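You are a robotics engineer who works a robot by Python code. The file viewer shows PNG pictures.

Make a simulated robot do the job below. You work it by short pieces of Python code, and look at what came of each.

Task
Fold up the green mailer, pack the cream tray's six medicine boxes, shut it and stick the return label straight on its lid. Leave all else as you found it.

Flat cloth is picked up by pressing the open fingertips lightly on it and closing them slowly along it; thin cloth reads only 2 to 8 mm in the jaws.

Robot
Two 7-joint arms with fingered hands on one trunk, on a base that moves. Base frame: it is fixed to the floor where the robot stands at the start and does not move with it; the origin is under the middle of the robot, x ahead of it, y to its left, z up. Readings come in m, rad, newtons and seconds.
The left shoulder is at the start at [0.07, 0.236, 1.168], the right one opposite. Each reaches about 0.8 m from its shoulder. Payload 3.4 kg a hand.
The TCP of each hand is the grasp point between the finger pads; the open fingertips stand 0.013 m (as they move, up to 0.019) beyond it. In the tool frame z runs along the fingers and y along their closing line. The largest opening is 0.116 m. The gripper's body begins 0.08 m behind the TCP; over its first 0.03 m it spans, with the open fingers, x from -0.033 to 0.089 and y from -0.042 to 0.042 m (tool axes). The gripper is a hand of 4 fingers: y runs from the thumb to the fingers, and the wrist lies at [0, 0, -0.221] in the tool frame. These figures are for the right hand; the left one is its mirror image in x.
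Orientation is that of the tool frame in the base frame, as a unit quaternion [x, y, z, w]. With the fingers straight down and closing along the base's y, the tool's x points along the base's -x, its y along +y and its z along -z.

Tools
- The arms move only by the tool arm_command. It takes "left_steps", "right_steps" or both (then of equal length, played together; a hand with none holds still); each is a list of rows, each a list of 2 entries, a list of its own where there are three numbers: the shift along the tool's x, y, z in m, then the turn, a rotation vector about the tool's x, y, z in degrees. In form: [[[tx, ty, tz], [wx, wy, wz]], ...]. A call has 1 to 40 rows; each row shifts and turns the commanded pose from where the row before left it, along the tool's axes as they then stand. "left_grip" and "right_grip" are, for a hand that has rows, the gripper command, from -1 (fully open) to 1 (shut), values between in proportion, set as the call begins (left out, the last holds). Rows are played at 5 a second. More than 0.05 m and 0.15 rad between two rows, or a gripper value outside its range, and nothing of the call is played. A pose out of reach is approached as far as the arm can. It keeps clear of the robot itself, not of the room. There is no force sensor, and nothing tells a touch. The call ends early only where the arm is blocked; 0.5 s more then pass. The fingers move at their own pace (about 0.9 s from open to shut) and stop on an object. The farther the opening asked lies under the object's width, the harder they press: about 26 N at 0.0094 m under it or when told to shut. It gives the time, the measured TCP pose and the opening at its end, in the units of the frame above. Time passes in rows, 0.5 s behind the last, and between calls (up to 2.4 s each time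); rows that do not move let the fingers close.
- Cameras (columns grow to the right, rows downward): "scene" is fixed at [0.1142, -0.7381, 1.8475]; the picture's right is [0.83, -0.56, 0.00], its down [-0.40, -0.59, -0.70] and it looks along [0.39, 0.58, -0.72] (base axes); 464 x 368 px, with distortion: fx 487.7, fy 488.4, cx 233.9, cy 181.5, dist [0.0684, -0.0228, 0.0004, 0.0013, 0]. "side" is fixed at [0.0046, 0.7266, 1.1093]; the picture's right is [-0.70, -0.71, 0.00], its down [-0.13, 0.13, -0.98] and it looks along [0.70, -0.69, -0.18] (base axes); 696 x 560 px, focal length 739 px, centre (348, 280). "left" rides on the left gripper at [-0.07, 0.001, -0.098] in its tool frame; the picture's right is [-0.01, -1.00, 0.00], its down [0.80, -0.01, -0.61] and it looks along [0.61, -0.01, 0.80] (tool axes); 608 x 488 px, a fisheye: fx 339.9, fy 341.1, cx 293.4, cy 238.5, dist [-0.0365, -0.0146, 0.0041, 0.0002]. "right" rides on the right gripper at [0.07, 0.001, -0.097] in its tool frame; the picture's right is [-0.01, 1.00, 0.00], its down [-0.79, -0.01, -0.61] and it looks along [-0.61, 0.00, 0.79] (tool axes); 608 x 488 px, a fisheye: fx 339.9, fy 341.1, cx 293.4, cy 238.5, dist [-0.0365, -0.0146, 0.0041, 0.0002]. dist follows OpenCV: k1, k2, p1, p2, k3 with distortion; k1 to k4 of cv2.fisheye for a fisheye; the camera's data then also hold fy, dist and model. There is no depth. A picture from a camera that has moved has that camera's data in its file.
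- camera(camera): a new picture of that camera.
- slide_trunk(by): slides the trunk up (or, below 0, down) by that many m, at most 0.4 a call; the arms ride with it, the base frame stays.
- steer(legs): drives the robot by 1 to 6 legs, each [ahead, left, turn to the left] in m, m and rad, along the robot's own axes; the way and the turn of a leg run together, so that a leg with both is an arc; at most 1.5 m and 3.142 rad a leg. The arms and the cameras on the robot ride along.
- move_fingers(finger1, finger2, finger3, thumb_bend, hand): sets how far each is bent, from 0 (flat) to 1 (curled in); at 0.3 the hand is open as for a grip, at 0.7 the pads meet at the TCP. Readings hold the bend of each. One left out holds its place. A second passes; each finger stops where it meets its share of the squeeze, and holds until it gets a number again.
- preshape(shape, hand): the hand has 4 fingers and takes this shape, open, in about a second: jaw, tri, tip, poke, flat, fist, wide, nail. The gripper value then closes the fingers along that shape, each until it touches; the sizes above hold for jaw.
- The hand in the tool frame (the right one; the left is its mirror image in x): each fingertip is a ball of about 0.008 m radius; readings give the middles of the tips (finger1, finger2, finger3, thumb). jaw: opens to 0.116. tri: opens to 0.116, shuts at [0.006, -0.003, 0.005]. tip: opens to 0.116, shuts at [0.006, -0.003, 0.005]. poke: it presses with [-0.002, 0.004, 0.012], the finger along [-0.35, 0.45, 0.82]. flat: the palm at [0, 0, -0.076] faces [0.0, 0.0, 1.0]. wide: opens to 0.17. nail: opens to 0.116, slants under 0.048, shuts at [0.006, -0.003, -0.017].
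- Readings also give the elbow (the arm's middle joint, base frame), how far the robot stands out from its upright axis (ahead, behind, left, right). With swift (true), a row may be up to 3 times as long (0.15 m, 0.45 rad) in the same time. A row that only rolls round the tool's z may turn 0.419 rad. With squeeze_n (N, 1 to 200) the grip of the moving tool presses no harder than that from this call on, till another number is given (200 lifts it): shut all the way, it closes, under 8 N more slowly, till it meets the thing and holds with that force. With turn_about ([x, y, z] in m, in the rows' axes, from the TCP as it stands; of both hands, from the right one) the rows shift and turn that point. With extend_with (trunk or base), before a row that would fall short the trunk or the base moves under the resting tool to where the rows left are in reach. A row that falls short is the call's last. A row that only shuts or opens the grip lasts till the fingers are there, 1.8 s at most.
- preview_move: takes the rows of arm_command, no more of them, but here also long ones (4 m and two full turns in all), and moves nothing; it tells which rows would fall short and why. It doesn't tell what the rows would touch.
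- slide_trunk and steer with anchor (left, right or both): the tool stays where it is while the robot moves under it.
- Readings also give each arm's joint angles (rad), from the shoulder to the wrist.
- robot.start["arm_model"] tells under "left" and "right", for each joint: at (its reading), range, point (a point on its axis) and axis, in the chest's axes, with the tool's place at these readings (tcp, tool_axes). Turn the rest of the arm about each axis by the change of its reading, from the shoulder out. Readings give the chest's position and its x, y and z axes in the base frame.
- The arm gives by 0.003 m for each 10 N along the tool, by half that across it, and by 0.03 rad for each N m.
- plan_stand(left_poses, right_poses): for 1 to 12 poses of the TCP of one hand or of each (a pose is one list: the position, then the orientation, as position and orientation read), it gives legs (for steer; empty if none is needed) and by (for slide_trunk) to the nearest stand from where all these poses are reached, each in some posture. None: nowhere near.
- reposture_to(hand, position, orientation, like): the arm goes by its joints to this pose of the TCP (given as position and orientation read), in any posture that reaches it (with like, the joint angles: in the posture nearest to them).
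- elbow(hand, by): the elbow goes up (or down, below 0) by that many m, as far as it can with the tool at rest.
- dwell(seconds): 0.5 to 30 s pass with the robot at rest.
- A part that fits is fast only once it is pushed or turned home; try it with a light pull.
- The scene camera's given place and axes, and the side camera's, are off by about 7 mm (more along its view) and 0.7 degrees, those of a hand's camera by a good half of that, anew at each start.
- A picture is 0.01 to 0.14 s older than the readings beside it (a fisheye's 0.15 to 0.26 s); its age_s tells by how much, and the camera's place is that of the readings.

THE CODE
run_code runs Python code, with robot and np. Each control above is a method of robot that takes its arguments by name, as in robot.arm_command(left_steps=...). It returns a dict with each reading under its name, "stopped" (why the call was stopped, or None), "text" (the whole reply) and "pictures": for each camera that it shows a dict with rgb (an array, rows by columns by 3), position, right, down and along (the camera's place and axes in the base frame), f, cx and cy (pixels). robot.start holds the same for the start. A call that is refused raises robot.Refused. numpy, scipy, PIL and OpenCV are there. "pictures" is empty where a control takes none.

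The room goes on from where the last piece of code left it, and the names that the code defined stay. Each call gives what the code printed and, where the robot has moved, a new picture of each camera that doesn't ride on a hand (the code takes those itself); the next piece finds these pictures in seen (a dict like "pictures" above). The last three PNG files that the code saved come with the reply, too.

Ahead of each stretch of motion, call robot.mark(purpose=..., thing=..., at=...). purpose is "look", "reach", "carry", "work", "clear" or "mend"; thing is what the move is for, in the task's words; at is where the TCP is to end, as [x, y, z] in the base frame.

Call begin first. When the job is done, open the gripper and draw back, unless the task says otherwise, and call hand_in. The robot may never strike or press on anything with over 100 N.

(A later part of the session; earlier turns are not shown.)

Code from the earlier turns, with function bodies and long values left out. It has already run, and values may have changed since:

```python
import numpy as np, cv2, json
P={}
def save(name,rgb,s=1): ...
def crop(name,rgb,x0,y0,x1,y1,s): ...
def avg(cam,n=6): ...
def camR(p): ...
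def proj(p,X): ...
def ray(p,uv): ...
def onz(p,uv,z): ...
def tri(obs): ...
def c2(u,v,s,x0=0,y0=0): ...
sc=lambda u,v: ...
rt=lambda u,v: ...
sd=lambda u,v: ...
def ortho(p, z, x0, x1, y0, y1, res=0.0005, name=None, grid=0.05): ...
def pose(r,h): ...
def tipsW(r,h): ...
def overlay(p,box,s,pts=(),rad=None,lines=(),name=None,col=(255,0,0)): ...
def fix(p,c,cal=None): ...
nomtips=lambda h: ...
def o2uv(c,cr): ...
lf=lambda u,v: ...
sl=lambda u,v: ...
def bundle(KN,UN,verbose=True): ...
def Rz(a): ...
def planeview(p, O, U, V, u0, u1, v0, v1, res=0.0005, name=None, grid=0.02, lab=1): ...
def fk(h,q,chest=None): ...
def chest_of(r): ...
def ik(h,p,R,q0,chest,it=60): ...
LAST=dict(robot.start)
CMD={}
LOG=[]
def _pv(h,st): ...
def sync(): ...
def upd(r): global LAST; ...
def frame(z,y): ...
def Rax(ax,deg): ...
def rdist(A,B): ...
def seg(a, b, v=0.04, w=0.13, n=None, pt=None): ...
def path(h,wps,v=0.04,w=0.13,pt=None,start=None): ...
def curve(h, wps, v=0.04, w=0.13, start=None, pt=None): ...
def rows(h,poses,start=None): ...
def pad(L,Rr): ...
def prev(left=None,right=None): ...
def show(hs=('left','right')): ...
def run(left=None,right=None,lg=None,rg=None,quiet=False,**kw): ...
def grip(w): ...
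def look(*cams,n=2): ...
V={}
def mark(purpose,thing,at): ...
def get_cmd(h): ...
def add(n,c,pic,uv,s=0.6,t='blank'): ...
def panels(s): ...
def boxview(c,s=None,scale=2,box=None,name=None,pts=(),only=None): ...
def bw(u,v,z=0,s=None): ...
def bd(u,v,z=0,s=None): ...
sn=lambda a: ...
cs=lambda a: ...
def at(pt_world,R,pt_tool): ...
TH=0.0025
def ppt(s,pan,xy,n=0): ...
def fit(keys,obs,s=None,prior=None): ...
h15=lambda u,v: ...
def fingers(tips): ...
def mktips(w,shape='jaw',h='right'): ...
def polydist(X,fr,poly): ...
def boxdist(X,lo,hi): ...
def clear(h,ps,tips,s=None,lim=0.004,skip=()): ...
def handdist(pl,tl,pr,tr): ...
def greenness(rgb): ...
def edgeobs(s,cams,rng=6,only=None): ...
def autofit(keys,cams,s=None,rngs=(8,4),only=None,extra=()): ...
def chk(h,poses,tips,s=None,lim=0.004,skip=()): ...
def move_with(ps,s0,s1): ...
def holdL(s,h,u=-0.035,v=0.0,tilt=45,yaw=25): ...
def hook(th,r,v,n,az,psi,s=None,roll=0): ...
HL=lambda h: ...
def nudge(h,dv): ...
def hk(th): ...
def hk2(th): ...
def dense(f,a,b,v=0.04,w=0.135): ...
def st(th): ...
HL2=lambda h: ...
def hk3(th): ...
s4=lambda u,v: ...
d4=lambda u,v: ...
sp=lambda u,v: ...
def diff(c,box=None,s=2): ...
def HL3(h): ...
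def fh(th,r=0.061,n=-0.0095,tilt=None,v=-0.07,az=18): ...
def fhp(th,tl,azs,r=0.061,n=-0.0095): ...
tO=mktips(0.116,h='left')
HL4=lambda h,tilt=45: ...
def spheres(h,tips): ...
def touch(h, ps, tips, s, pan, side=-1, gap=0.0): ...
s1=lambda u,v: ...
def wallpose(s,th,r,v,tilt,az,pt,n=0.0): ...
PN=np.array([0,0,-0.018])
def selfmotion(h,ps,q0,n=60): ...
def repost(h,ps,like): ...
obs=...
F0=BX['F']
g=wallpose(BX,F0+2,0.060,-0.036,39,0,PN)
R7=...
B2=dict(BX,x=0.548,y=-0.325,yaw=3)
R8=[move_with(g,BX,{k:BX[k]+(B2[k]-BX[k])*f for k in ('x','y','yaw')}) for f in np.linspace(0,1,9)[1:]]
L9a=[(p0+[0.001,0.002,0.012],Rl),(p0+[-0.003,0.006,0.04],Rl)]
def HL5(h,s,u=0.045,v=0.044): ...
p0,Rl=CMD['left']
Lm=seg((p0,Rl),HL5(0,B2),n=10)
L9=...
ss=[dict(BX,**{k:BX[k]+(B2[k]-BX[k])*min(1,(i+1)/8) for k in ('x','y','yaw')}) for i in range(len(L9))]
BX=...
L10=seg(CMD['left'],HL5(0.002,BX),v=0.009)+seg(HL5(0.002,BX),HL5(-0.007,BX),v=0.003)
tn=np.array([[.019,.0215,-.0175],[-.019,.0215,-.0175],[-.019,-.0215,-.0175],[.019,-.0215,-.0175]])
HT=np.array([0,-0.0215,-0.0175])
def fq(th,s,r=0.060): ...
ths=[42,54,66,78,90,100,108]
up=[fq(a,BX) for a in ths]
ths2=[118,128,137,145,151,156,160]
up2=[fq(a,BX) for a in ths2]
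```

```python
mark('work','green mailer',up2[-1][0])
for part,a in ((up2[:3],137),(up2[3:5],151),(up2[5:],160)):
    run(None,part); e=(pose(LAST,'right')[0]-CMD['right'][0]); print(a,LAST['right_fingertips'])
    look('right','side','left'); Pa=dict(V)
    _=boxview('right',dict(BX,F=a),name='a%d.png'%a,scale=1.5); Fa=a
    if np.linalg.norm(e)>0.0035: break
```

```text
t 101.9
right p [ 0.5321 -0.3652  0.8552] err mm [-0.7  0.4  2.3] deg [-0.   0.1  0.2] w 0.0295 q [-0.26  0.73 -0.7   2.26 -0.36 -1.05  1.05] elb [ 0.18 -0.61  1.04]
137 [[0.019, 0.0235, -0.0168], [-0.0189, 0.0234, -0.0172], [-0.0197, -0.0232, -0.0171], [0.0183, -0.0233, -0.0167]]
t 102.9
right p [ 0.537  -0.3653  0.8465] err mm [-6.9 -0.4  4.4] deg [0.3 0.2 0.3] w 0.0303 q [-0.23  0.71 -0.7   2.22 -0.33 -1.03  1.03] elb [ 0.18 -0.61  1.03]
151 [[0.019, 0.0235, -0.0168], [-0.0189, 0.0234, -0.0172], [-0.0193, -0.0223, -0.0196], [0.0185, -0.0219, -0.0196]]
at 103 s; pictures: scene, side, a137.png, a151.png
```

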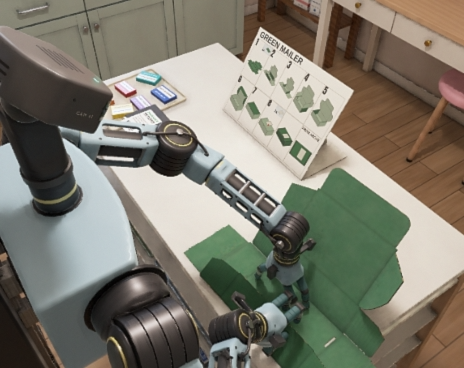

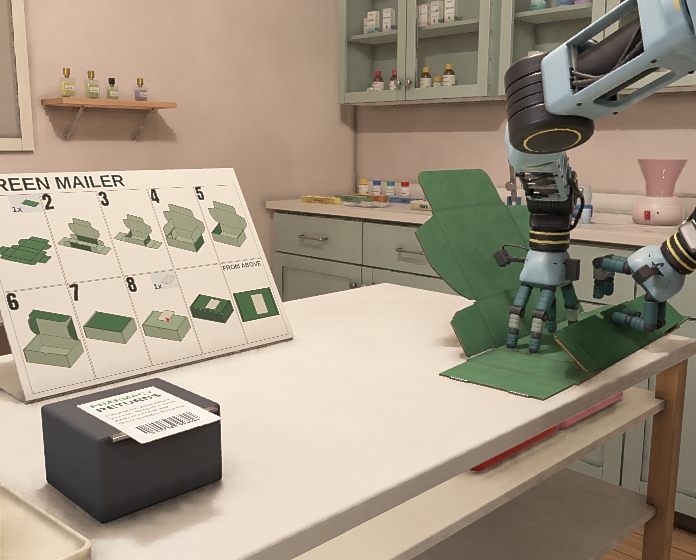

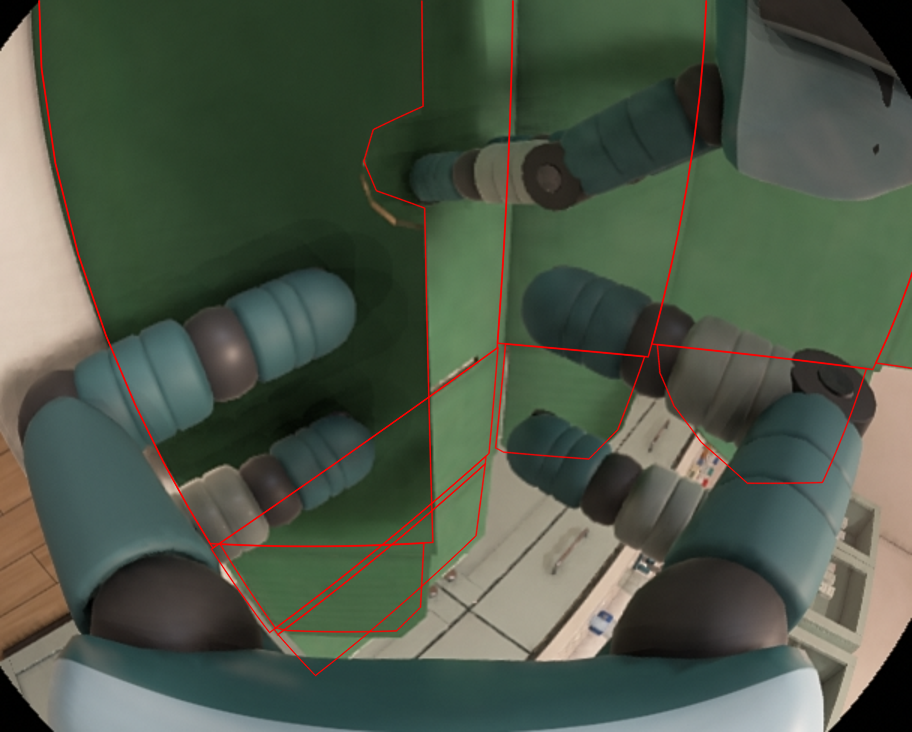

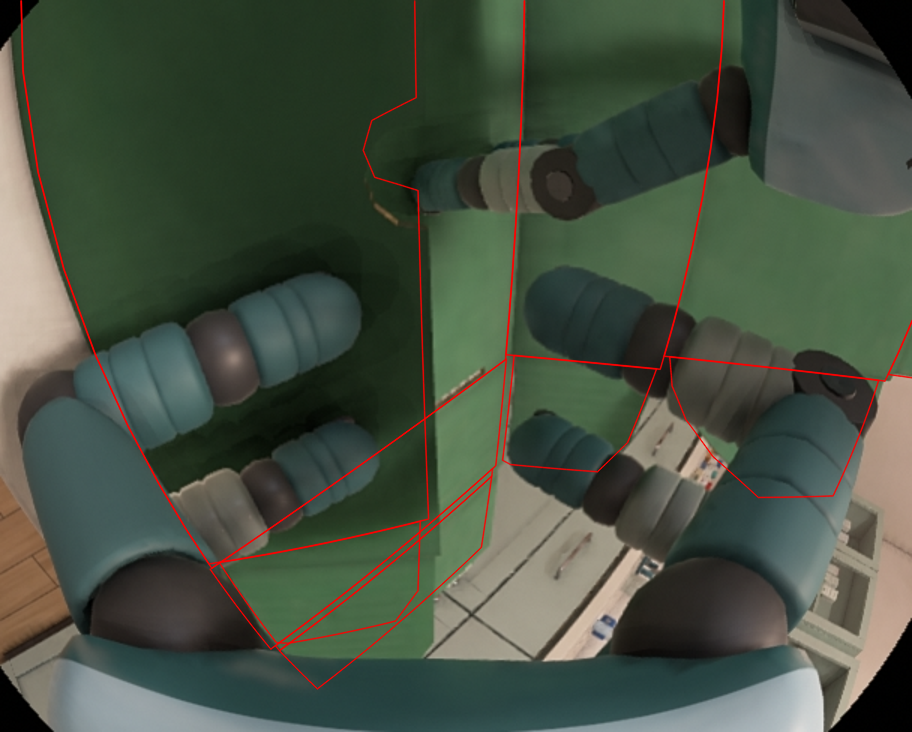

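```python
tn=np.array([[.019,.0235,-.0172],[-.019,.0235,-.0172],[-.019,-.0235,-.0172],[.019,-.0235,-.0172]]); HT=np.array([0,-0.0235,-0.0172])
dn=[fq(a,BX) for a in [138,122,106,90,76,66,60]]
mark('clear','green mailer',dn[-1][0]); run(None,dn); print(LAST['right_fingertips']); look()
_=boxview('right',dict(BX,F=70),name='b.png',scale=1.5); _=boxview('side',dict(BX,F=70),name='a.png',scale=4,box=(420,250,696,410))
```

```text
t 105.0
right p [ 0.4606 -0.3687  0.8491] err mm [ 0.1 -0.5  0.2] deg [-0.1 -0.1 -0.1] w 0.0299 q [-0.42  0.81 -0.72  2.4  -0.39 -1.14  1.09] elb [ 0.14 -0.63  1.06]
[[0.019, 0.0235, -0.0168], [-0.0189, 0.0234, -0.0172], [-0.0188, -0.0229, -0.0173], [0.0184, -0.0223, -0.0175]]
at 105 s; pictures: scene, side, b.png, a.png
```

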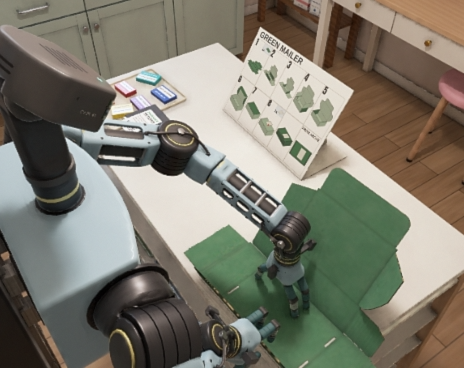

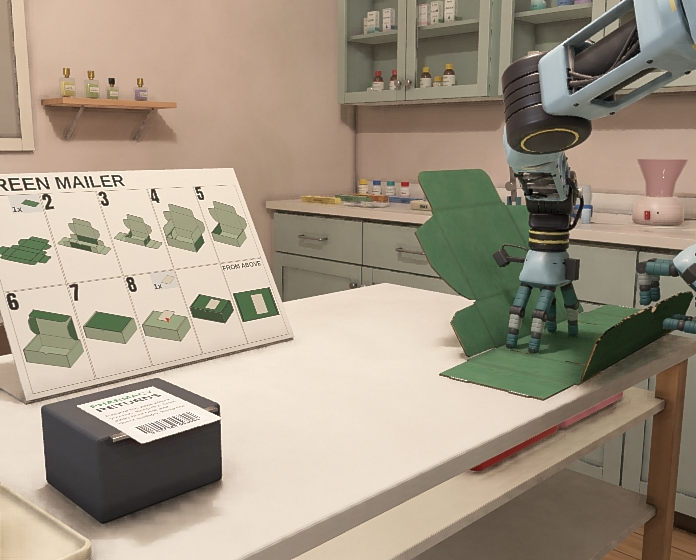

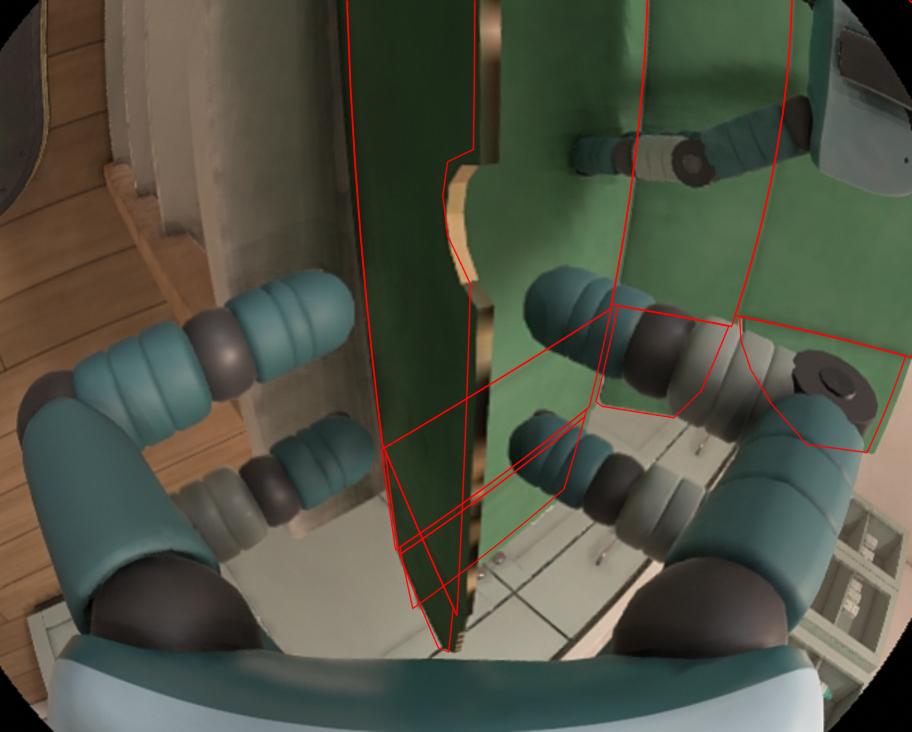

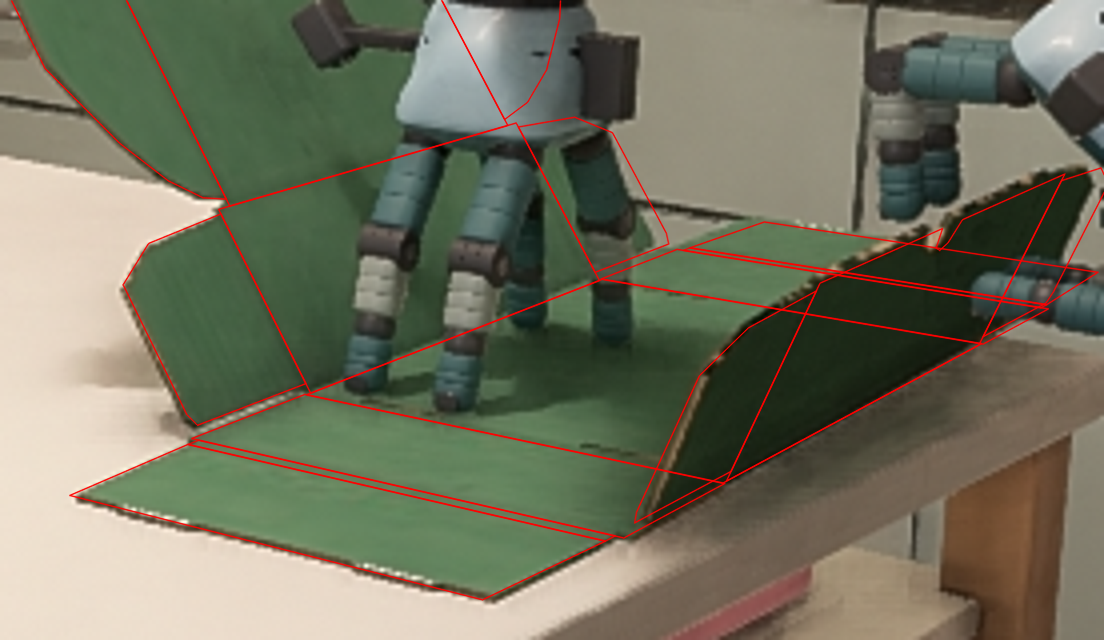

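```python
obs=[('right','F',(79,10,0),h15(485,310)),('right','F',(79,-10,0),h15(489,163)),('right','base',(59,-119.5,1.2),h15(592,316)),('right','EBR',(78,9),h15(601,406))]
BX=fit(['F','y'],obs[:2],dict(BX,F=70)); BX.update(y=-0.3235,x=0.548,yaw=3.7,B=56,F=70)
def ppose(s,pan,xy,R,pt,n=-0.0098): return at(ppt(s,pan,xy,n*1000),R,pt)
def handR(az,tilt,s=None,roll=0):
    dd=bd(cs(az),sn(az),0,s); return frame(dd*sn(tilt)-[0,0,cs(tilt)],dd)@Rax([0,0,1],roll)
F3t=np.array([-0.019,-0.0235,-0.0172]); THt=np.array([0.019,-0.0235,-0.0172])
def earF(g):
    s=dict(BX,EFR=g); return touch('right',ppose(s,'EFR',(60,-42),handR(np.interp(g,[0,125],[-6,88]),np.interp(g,[0,90],[44,48])),F3t),tn,s,'EFR')
E1,gs=dense(earF,0,126,v=0.03)
start=earF(0); pre=(start[0]-0.008*bd(sn(70),0,cs(70)),start[1])
A=curve('right',[(CMD['right'][0]+bd(-0.003,-0.04,-0.008),start[1]),pre],v=0.03)
print(len(A),len(E1)); chk('right',A,tn,lim=0.003)
chk('right',E1,tn,[dict(BX,EFR=g) for g in gs],lim=0.004,skip=('EFR',)); print([clear('right',p,tn,dict(BX,EFR=g),0.05)['EFR'][0] for p,g in zip(E1,gs)])
print([handdist(CMD['left'],tO,p,tn)[0] for p in E1[-3:]])
ts=mktips(0.004,'nail'); ts[:,1]=np.sign(ts[:,1])*0.009; ts[:,2]=-0.018
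def earB(g,s0=None):
    s=dict(s0 or BX,EBR=g); B=s['B']; rr=bd(cs(B),0,sn(B),s); nn=bd(-sn(B),0,cs(B),s); vv=bd(0,1,0,s)
    R=frame(vv-np.interp(g,[0,60,125],[0.5,0.45,0.15])*nn-np.interp(g,[0,125],[0.35,0.5])*rr,rr)
    return touch('right',ppose(s,'EBR',(np.interp(g,[0,40],[58,61]),40),R,np.array([-0.019,0,-0.018])),ts,s,'EBR')
E2,gs2=dense(earB,0,126,v=0.018)
chk('right',E2,ts,[dict(BX,EBR=g,EFR=66) for g in gs2],lim=0.005,skip=('EBR',)); print([clear('right',p,ts,dict(BX,EBR=g),0.05)['EBR'][0] for p,g in zip(E2,gs2)])
print([handdist(CMD['left'],tO,p,ts)[0] for p in E2[-3:]])
prev(None,A+E1); prev(None,(A+E1)[1::2]+[earF(80),earB(0)]+E2)
```

```text
{'F': 71.9, 'y': -0.3249} res [-0.4 -9.9  0.2  1.4]
5 13
['th_tip', 'th_tip', 'th_tip', 'th_tip', 'th_tip', 'th_tip', 'th_tip', 'th_nail', 'th_nail', 'th_nail', 'th_nail', 'th_nail', 'th_nail']
[96, 88, 82]
right 0 {'SR': ('f3_mid', -1.3), 'AR': ('f3_prox', -6.7), 'IR': ('f3_prox', -8.7)}
right 1 {'AR': ('f3_prox', 1.9), 'IR': ('f3_prox', 1.5)}
['f3_mid', 'f3_mid', 'f2_dist', 'f2_dist', 'f2_nail', 'f2_nail', 'f2_nail', 'f2_dist']
[97, 83, 65]
every row is in reach
every row is in reach
at 105 s; pictures: scene, side
```

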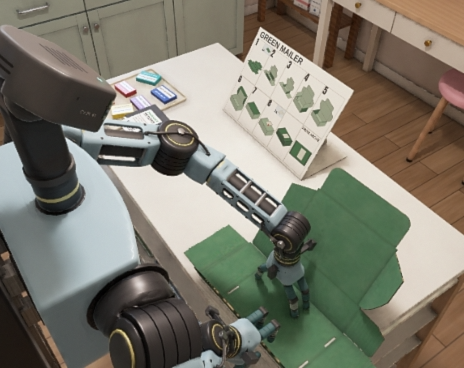

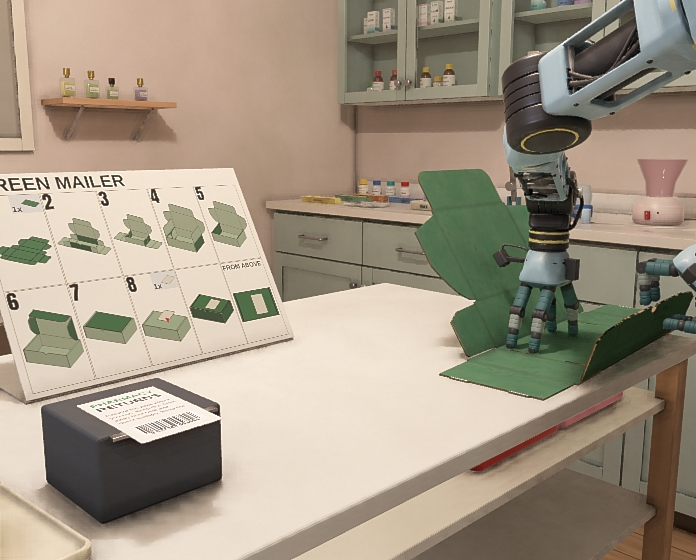

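```python
BX.update(y=-0.3245)
def earF(g):
    s=dict(BX,EFR=g); return touch('right',ppose(s,'EFR',(60,-42),handR(np.interp(g,[0,128],[-4,84]),np.interp(g,[0,90],[44,48])),THt),tn,s,'EFR')
E1,gs=dense(earF,0,130,v=0.03)
start=earF(0); pre=(start[0]-0.008*bd(sn(70),0,cs(70)),start[1])
A=curve('right',[(CMD['right'][0]+bd(-0.003,-0.05,-0.008),start[1]),pre],v=0.035)
chk('right',A,tn,lim=0.003); chk('right',E1,tn,[dict(BX,EFR=g) for g in gs],lim=0.004,skip=('EFR',)); print([clear('right',p,tn,dict(BX,EFR=g),0.05)['EFR'][0] for p,g in zip(E1,gs)])
def earB(g,s0=None):
    s=dict(s0 or BX,EBR=g); B=s['B']; rr=bd(cs(B),0,sn(B),s); nn=bd(-sn(B),0,cs(B),s); vv=bd(0,1,0,s)
    R=frame(vv-np.interp(g,[0,60,125],[0.45,0.45,0.2])*nn-np.interp(g,[0,125],[0.5,0.5])*rr,rr)
    return touch('right',ppose(s,'EBR',(np.interp(g,[0,40],[60,61]),np.interp(g,[0,40],[46,42])),R,np.array([-0.019,0,-0.018])),ts,s,'EBR')
E2,gs2=dense(earB,0,130,v=0.018)
chk('right',[earB(0)]+E2,ts,[dict(BX,EBR=g,EFR=66) for g in [0]+list(gs2)],lim=0.005,skip=('EBR',)); print([clear('right',p,ts,dict(BX,EBR=g),0.05)['EBR'][0] for p,g in zip(E2,gs2)])
if prev(None,A+E1):
    mark('work','green mailer',E1[-1][0]); run(None,A+E1); look(); Pa=dict(V)
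    _=boxview('right',dict(BX,EFR=125),name='b.png',scale=1.5)
```

```text
['th_tip', 'th_tip', 'th_tip', 'th_tip', 'th_tip', 'th_tip', 'th_nail', 'th_nail', 'th_nail', 'th_nail', 'th_nail', 'th_nail']
right 0 {'SR': ('f3_prox', 4.5), 'AR': ('f3_prox', 0.6), 'IR': ('f3_prox', -2.0)}
right 1 {'DR': ('f1_prox', 4.8), 'AR': ('f3_prox', 3.5), 'IR': ('f3_prox', -0.2)}
['f3_dist', 'f3_dist', 'f2_dist', 'f2_dist', 'f2_dist', 'f2_nail', 'f2_dist', 'f2_nail', 'f2_nail']
every row is in reach
t 110.1
right p [ 0.5293 -0.3926  0.8629] err mm [ 1.  -1.3  0.1] deg [ 0.1 -0.1  0.3] w 0.0291 q [ 0.06  0.96 -0.45  1.78  1.72 -1.1  -1.39] elb [ 0.24 -0.66  1.08]
at 110 s; pictures: scene, side, b.png
```

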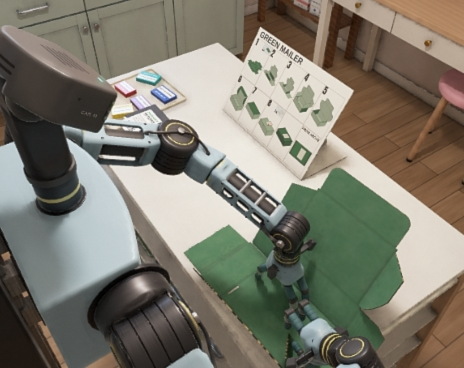

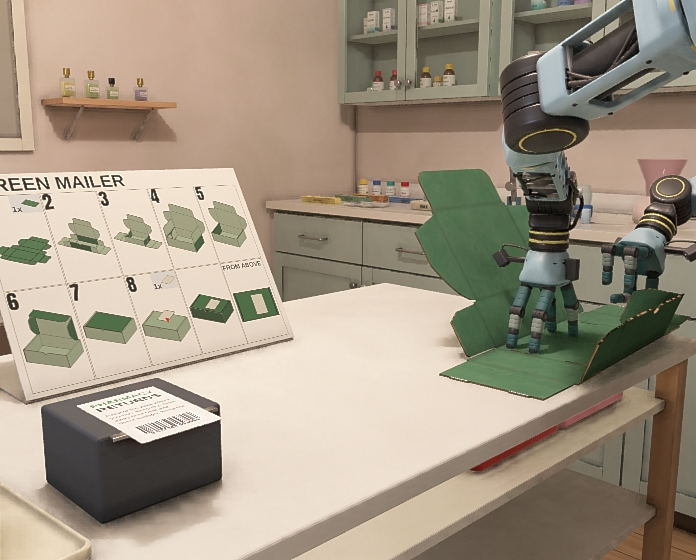

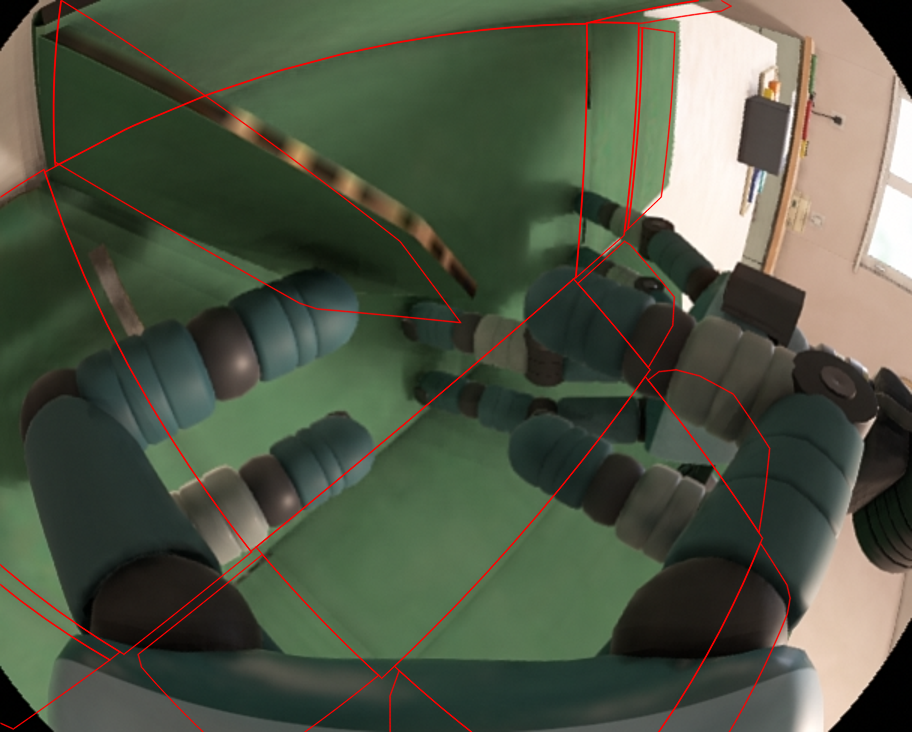

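```python
def earB(g,s0=None):
    s=dict(s0 or BX,EBR=g); B=s['B']; rr=bd(cs(B),0,sn(B),s); nn=bd(-sn(B),0,cs(B),s); vv=bd(0,1,0,s)
    R=frame(vv-np.interp(g,[0,60,125],[0.38,0.42,0.2])*nn-np.interp(g,[0,125],[0.55,0.5])*rr,rr)
    return touch('right',ppose(s,'EBR',(np.interp(g,[0,40],[61,61]),np.interp(g,[0,40],[47,42])),R,np.array([-0.019,0,-0.018])),ts,s,'EBR')
E2,gs2=dense(earB,0,130,v=0.016)
e0=earB(0); nB=bd(-sn(56),0,cs(56)); e0=(e0[0]-0.005*nB,e0[1]); pre=(e0[0]+bd(0,-0.036,0.003),e0[1])
p0,Rr=CMD['right']; Rm=seg((p0,Rr),pre,n=6)
A=curve('right',[(p0+bd(0.012,-0.045,0.002),Rr),(p0+bd(0.04,-0.115,0.0),Rm[2][1]),(pre[0]+bd(-0.012,-0.008,0.004),pre[1]),pre,e0],v=0.03)
chk('right',A,ts,dict(BX,EFR=68),lim=0.003)
chk('right',E2,ts,[dict(BX,EBR=g,EFR=66) for g in gs2],lim=0.003,skip=('EBR',))
if prev(None,A+E2):
    mark('reach','green mailer',e0[0]); run(None,A,rg=grip(0.004)); print(LAST['right_fingertips']); look('right','scene')
    _=boxview('right',dict(BX,EFR=68),name='b.png',scale=1.5)
```

```text
right 0 {'EFR': ('th_mid', -9.8)}
right 1 {'EFR': ('th_dist', -7.7)}
right 2 {'EFR': ('th_nail', 0.3)}
right 7 {'IR': ('f3_prox', -0.0)}
right 8 {'EBR': ('f1_dist', 2.5)}
right 9 {'EBR': ('f1_dist', 1.3), 'IR': ('f3_prox', 2.9)}
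right 0 {'IR': ('f3_prox', 2.3)}
right hand would fall short: row 8, 9 (row 8: the arm is stretched; short by 0.023 m and 0.07 rad; another posture of the arm reaches the last pose; with extend_with the robot looks for a place from which the rows are in reach)
at 110 s; pictures: scene, side
```

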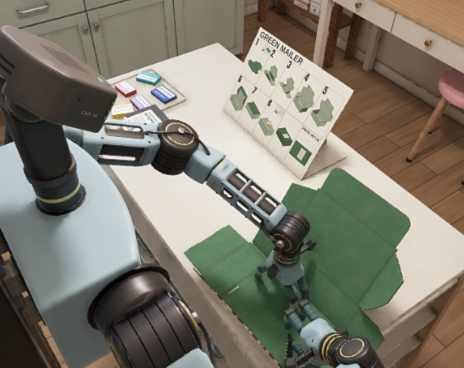

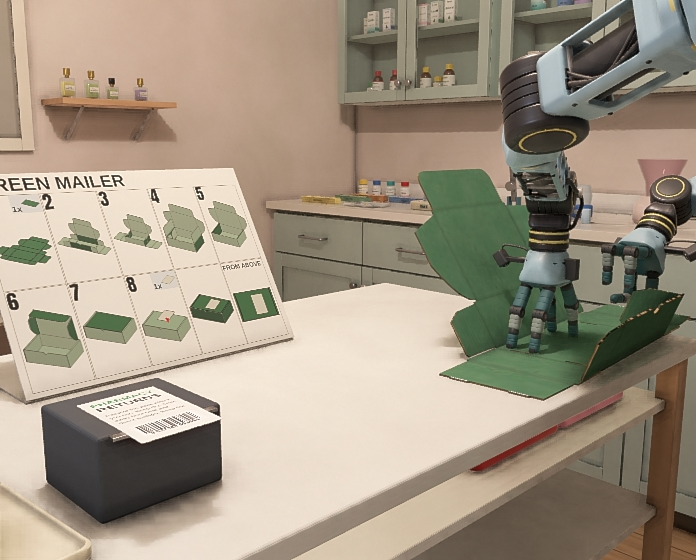

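```python
A1=curve('right',[(p0+bd(0.008,-0.045,0.002),Rr),(p0+bd(0.035,-0.115,0.002),Rm[2][1])],v=0.03)
mark('clear','green mailer',A1[-1][0]); run(None,A1,rg=grip(0.004)); print(LAST['right_fingertips'])
mark('reach','green mailer',e0[0])
r=upd(robot.slide_trunk(by=-0.10,anchor='both')); print(r['stopped']); oldL=CMD['left']; sync(); show(); print(oldL[0],CMD['left'][0])
look(); _=boxview('right',dict(BX,EFR=68),name='b.png',scale=1.5)
ts=np.array(LAST['right_fingertips'])
A2=curve('right',[(pre[0]+bd(-0.012,-0.008,0.007),pre[1]),(pre[0]+[0,0,0.003],pre[1]),e0],v=0.03)
prev(None,A2+E2)
```

```text
t 111.7
right p [ 0.571  -0.5036  0.8641] err mm [ 0.4  0.2 -0.7] deg [ 0.2 -0.1 -0.1] w 0.0033 q [ 0.27  0.92 -0.42  1.27  1.9  -1.44 -1.42] elb [ 0.28 -0.65  1.09]
[[0.0188, 0.0099, -0.0177], [-0.019, 0.0092, -0.0162], [-0.019, -0.009, -0.0174], [0.0191, -0.0097, -0.0171]]
None
left p [ 0.5901 -0.2766  0.8132] err mm [ 0.  -0.5  6. ] deg [ 0.2 -0.1 -0. ] w 0.1158 q [ 1.41 -0.   -1.74  1.26 -1.68  1.36 -0.22] elb [0.48 0.   1.1 ]
right p [ 0.5715 -0.5033  0.8641] err mm [ 0.8  0.1 -0.2] deg [-0.  -0.1 -0.2] w 0.0033 q [ 0.26  1.1  -0.33  1.52  2.02 -1.47 -1.21] elb [ 0.27 -0.68  1.03]
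[ 0.5901 -0.2757  0.8065] [ 0.5901 -0.2761  0.8072]
every row is in reach
at 114 s; pictures: scene, side, b.png
```

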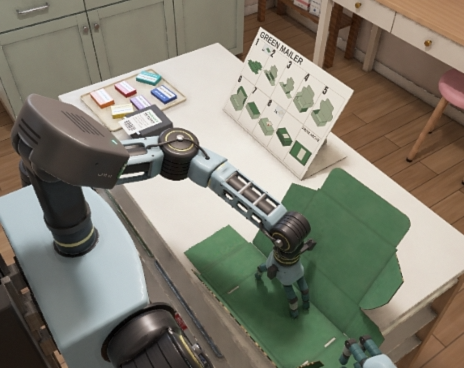

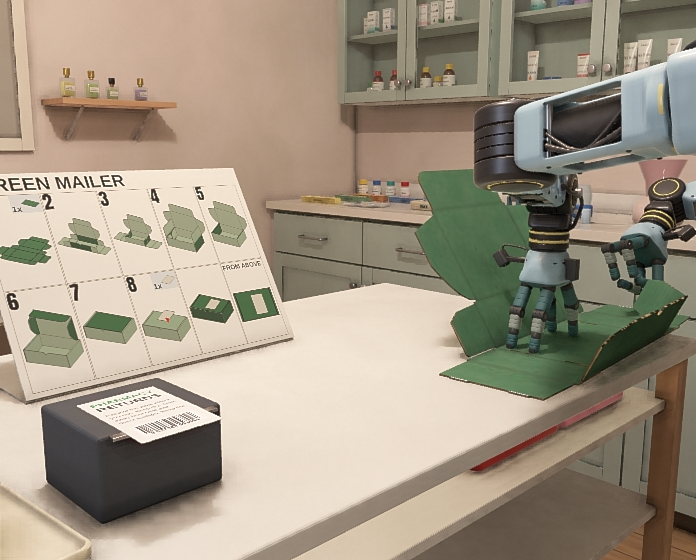

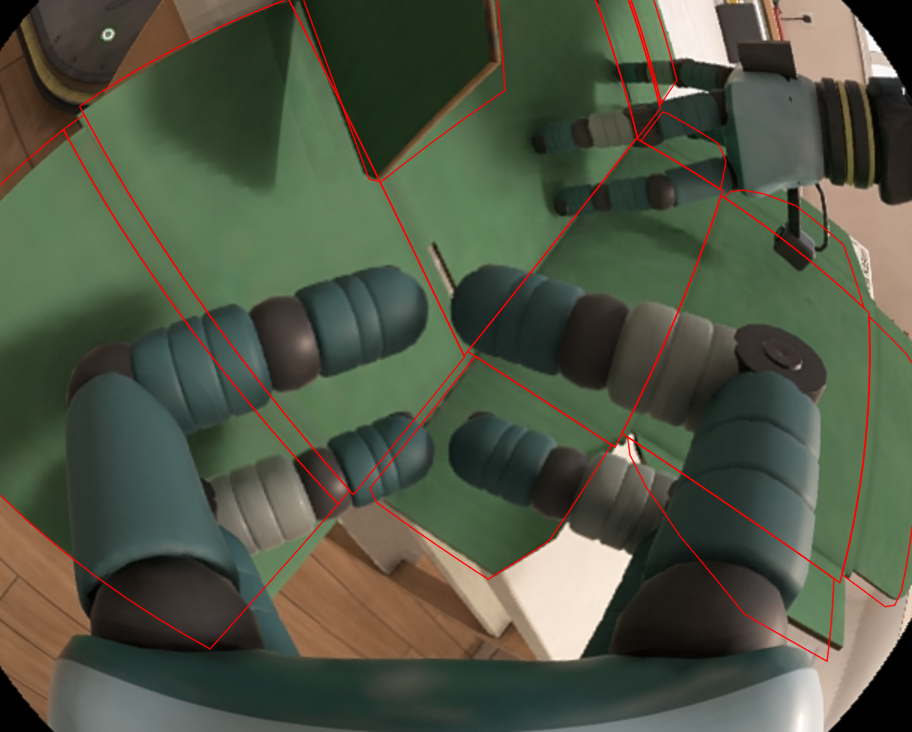

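```python
look('scene','side','right','left')
print(BX)
print(len(A2),len(E2))
import inspect
save(P['scene']['rgb'],'a.png') if False else None
```

```text
{'x': 0.548, 'y': -0.3245, 'z': 0.79925, 'yaw': 3.7, 'B': 56, 'L': 0, 'DR': np.float64(32.94555272852155), 'T': 0, 'F': 70, 'roll': 0, 'pitch': 0}
5 9
at 114 s; pictures: none, as the robot has not moved
```

```python
BX['EFR']=68
mark('reach','back-right ear of the mailer',A2[-1][0])
run(None,A2)
look('scene','right','side')
boxview('scene',scale=2,name='a.png'); boxview('right',scale=1.5,name='b.png')
print(clear('right',CMD['right'],ts,lim=0.02))
```

```text
t 115.8
right p [ 0.6682 -0.4797  0.8272] err mm [-1.4 -1.4  1.5] deg [ 0.2 -0.2  0. ] w 0.0033 q [ 0.78  0.66 -0.55  0.79  1.8  -1.66 -1.11] elb [ 0.38 -0.6   1.01]
{'EBR': ('f1_dist', 1.1), 'DR': ('f1_prox', 6.9), 'SR': ('f3_prox', 10.1), 'AR': ('f3_prox', 6.9), 'IR': ('f3_prox', 3.3), 'table': ('f3_nail', 19.4)}
at 116 s; pictures: scene, side, a.png, b.png
```

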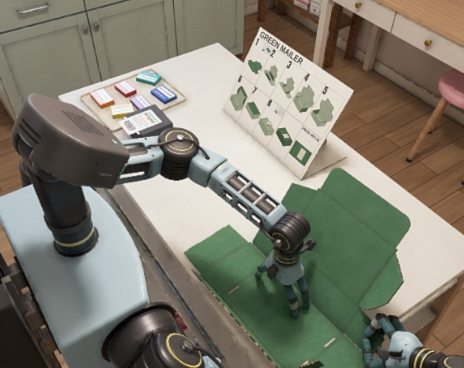

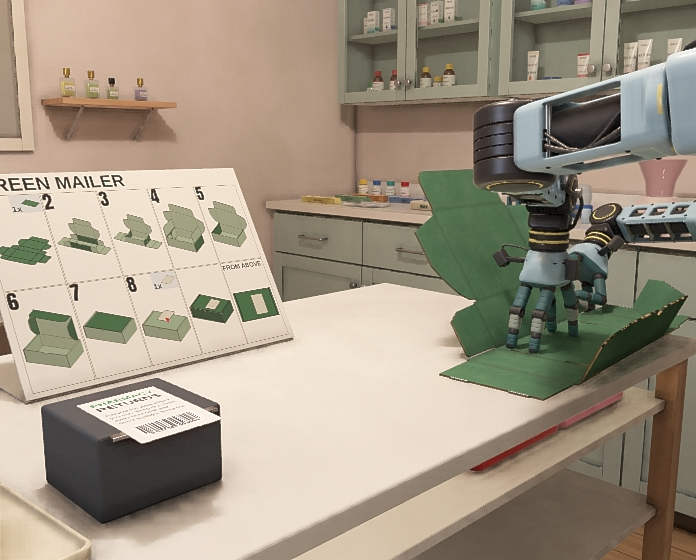

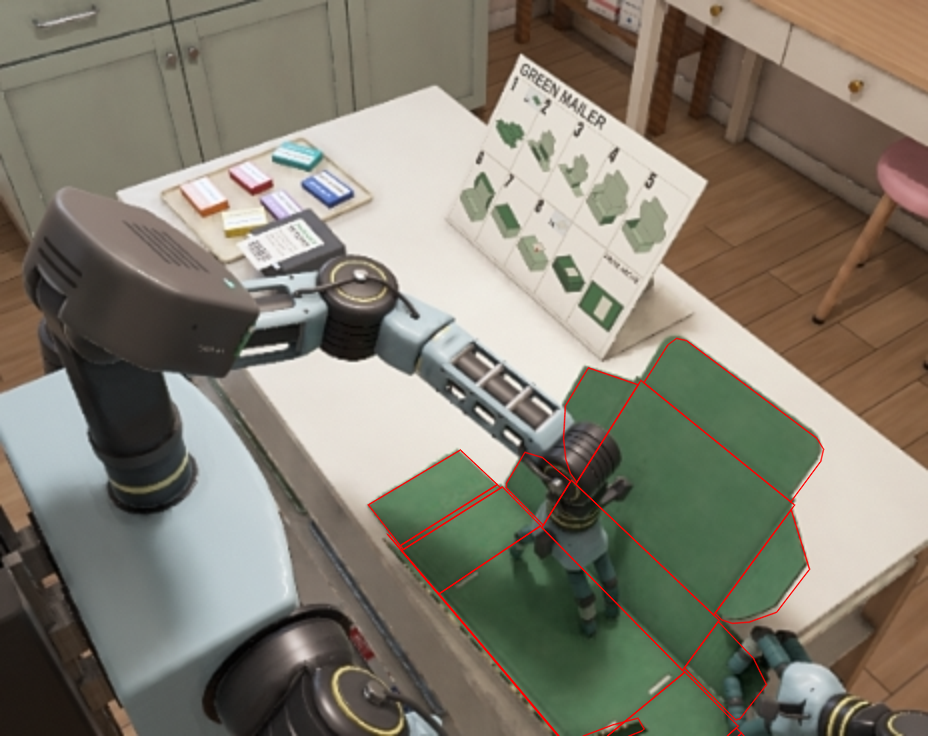

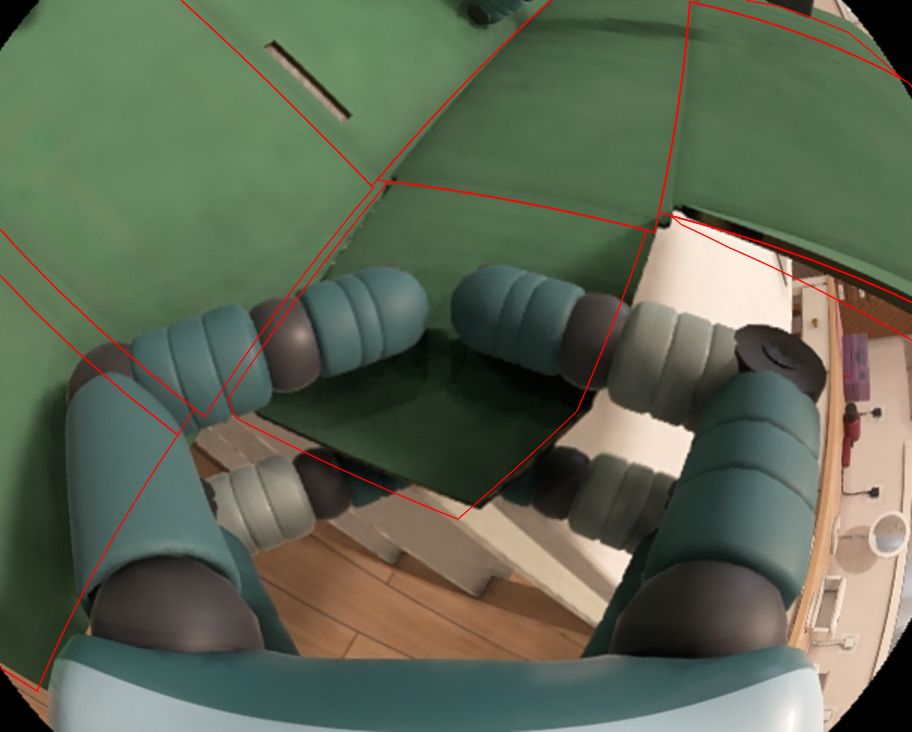

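```python
mark('work','back-right ear of the mailer',E2[-1][0])
run(None,E2)
look('scene','right','side','left')
s=dict(BX,EBR=128)
boxview('scene',s,scale=4,box=(230,220,464,368),name='a.png'); boxview('right',s,scale=1.5,name='b.png'); boxview('left',s,scale=1.5,name='c.png')
```

```text
t 118.4
right p [ 0.5948 -0.3967  0.8685] err mm [ 0.8 -1.1  1.2] deg [-0.   0.1  0.1] w 0.0035 q [ 0.49  0.8  -0.49  1.41  1.98 -1.55 -0.88] elb [ 0.33 -0.63  0.98]
at 118 s; pictures: scene, side, a.png, b.png, c.png
```

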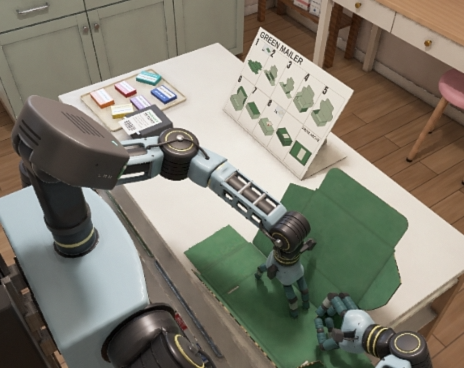

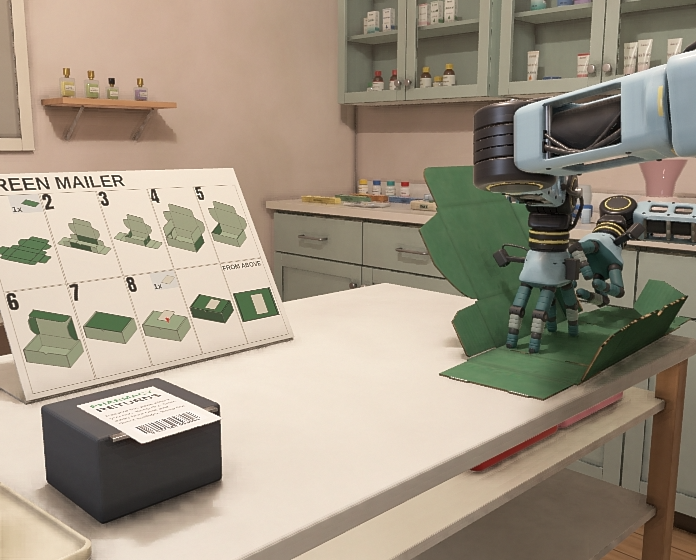

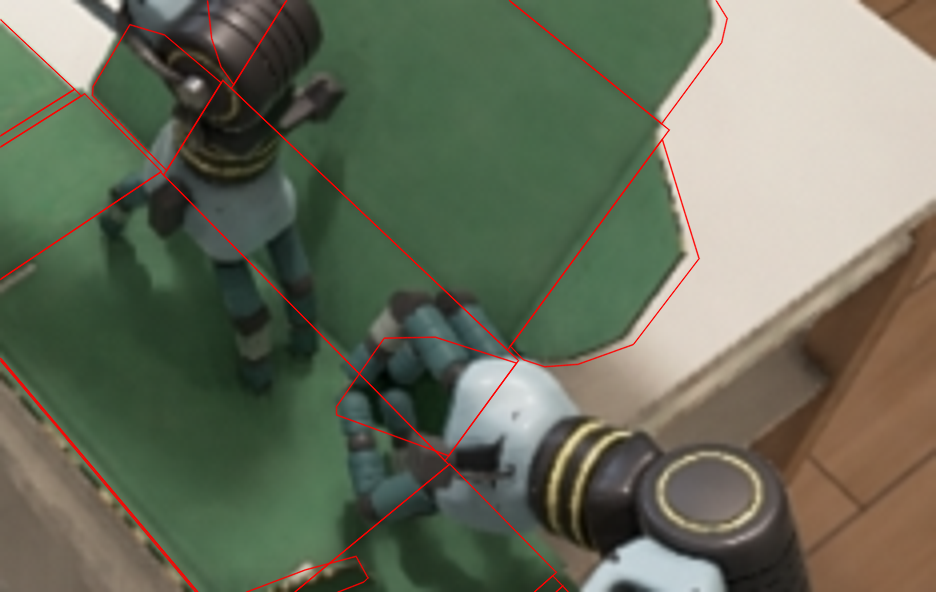

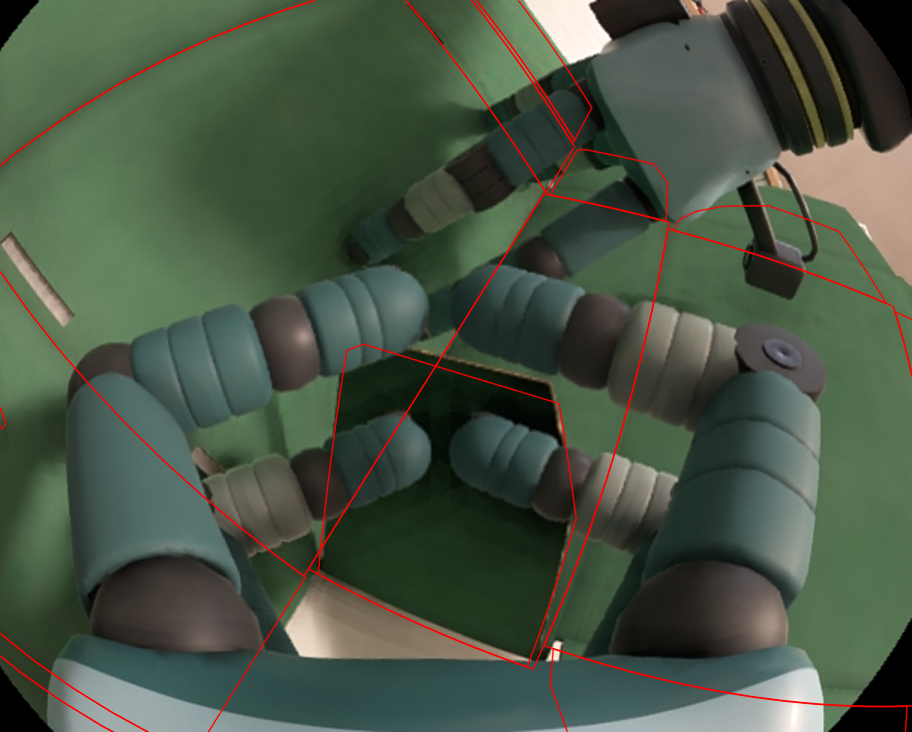

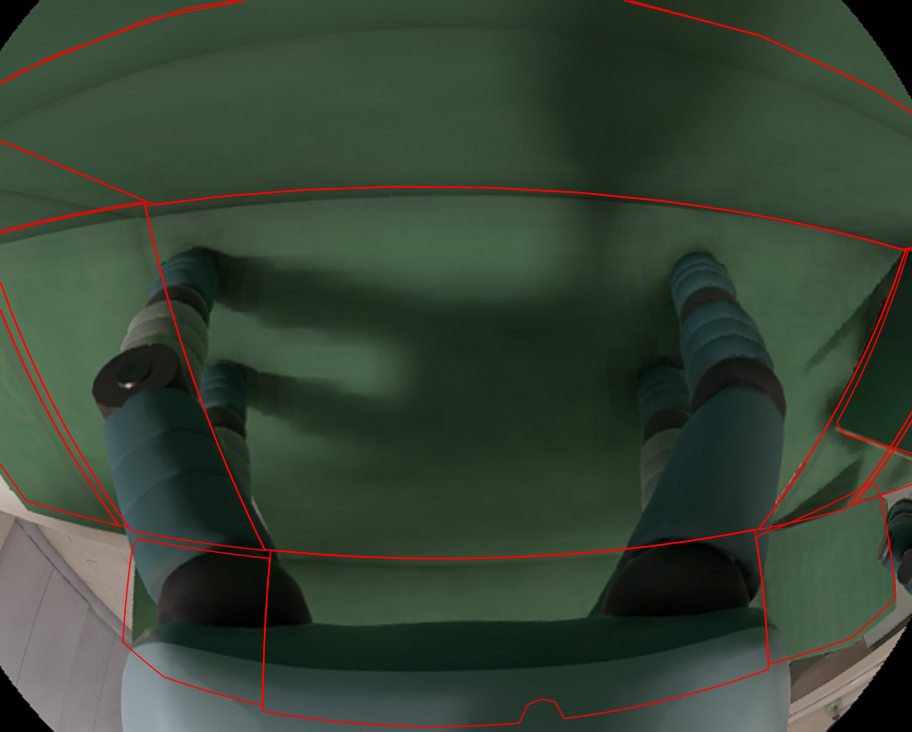

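```python
seen_b=set()
for r in LOG:
    for h in ('left','right'):
        if h+'_bend' in r:
            k=(h,r[h+'_shape'],tuple(r[h+'_bend']))
            if k not in seen_b:
                seen_b.add(k); print(k,r[h+'_width'],np.round(np.array(r[h+'_fingertips'])[:,1:]*1000).astype(int).tolist())
```

```text
('left', 'jaw', (0.3, 0.3, 0.3, 0.3)) 0.1163 [[66, 5], [66, 5], [-66, 5], [-66, 5]]
('right', 'jaw', (0.3, 0.3, 0.3, 0.3)) 0.1161 [[67, 5], [66, 5], [-66, 5], [-66, 5]]
('right', 'nail', (0.3, 0.3, 0.3, 0.3)) 0.1161 [[67, 5], [66, 5], [-66, 5], [-66, 5]]
('right', 'nail', (0.59, 0.59, 0.59, 0.48)) 0.0435 [[28, -15], [28, -15], [-27, -15], [-27, -15]]
('left', 'jaw', (0.3, 0.31, 0.3, 0.3)) 0.1158 [[66, 5], [64, 5], [-67, 4], [-66, 5]]
('right', 'nail', (0.75, 0.75, 0.76, 0.54)) 0.0001 [[9, -19], [8, -18], [-7, -18], [-7, -18]]
('right', 'nail', (0.75, 0.75, 0.75, 0.54)) 0.0 [[9, -19], [8, -18], [-8, -19], [-7, -17]]
('left', 'jaw', (0.3, 0.29, 0.3, 0.3)) 0.1155 [[66, 5], [66, 5], [-66, 4], [-66, 5]]
('right', 'nail', (0.61, 0.61, 0.61, 0.48)) 0.0366 [[25, -17], [25, -18], [-25, -17], [-25, -15]]
('left', 'jaw', (0.3, 0.3, 0.29, 0.3)) 0.1155 [[66, 5], [66, 4], [-67, 4], [-66, 5]]
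('left', 'jaw', (0.63, 0.65, 0.65, 0.63)) 0.0197 [[18, 6], [16, 4], [-15, 3], [-18, 5]]
('left', 'jaw', (0.63, 0.62, 0.63, 0.63)) 0.0201 [[18, 6], [19, 5], [-18, 6], [-18, 5]]
('left', 'jaw', (0.63, 0.62, 0.62, 0.63)) 0.02 [[18, 6], [20, 6], [-18, 5], [-18, 5]]
('left', 'jaw', (0.63, 0.63, 0.63, 0.63)) 0.0199 [[18, 6], [19, 4], [-18, 6], [-18, 5]]
('left', 'jaw', (0.63, 0.65, 0.66, 0.63)) 0.0187 [[18, 6], [15, 4], [-14, 5], [-18, 5]]
('left', 'jaw', (0.4, 0.41, 0.41, 0.41)) 0.0843 [[52, 5], [50, 5], [-51, 5], [-50, 5]]
('left', 'jaw', (0.4, 0.4, 0.41, 0.41)) 0.0843 [[52, 5], [52, 5], [-51, 5], [-50, 6]]
('left', 'jaw', (0.45, 0.45, 0.45, 0.42)) 0.0784 [[44, 5], [44, 5], [-44, 5], [-46, 5]]
('right', 'nail', (0.72, 0.71, 0.72, 0.48)) 0.0103 [[14, -17], [14, -17], [-15, -17], [-13, -17]]
('right', 'nail', (0.76, 0.76, 0.76, 0.53)) 0.0 [[7, -18], [7, -19], [-8, -18], [-6, -18]]
('left', 'jaw', (0.29, 0.29, 0.3, 0.3)) 0.1158 [[67, 5], [67, 4], [-66, 5], [-66, 5]]
('right', 'nail', (0.63, 0.63, 0.63, 0.48)) 0.031 [[24, -18], [24, -18], [-24, -18], [-23, -18]]
('left', 'jaw', (0.3, 0.29, 0.3, 0.27)) 0.1155 [[66, 5], [67, 6], [-67, 4], [-66, 5]]
('right', 'nail', (0.68, 0.68, 0.66, 0.48)) 0.0279 [[18, -19], [18, -18], [-20, -19], [-22, -18]]
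('left', 'jaw', (0.3, 0.3, 0.3, 0.31)) 0.1146 [[65, 4], [65, 5], [-66, 6], [-65, 4]]
('right', 'nail', (0.63, 0.64, 0.63, 0.48)) 0.0295 [[24, -17], [23, -17], [-23, -17], [-23, -17]]
('right', 'nail', (0.63, 0.63, 0.65, 0.48)) 0.0303 [[24, -17], [23, -17], [-22, -20], [-22, -20]]
('right', 'nail', (0.74, 0.74, 0.74, 0.5)) 0.0033 [[10, -18], [9, -16], [-9, -17], [-10, -17]]
('left', 'jaw', (0.3, 0.3, 0.3, 0.25)) 0.1158 [[66, 5], [65, 5], [-66, 6], [-67, 5]]
at 118 s; pictures: none, as the robot has not moved
```

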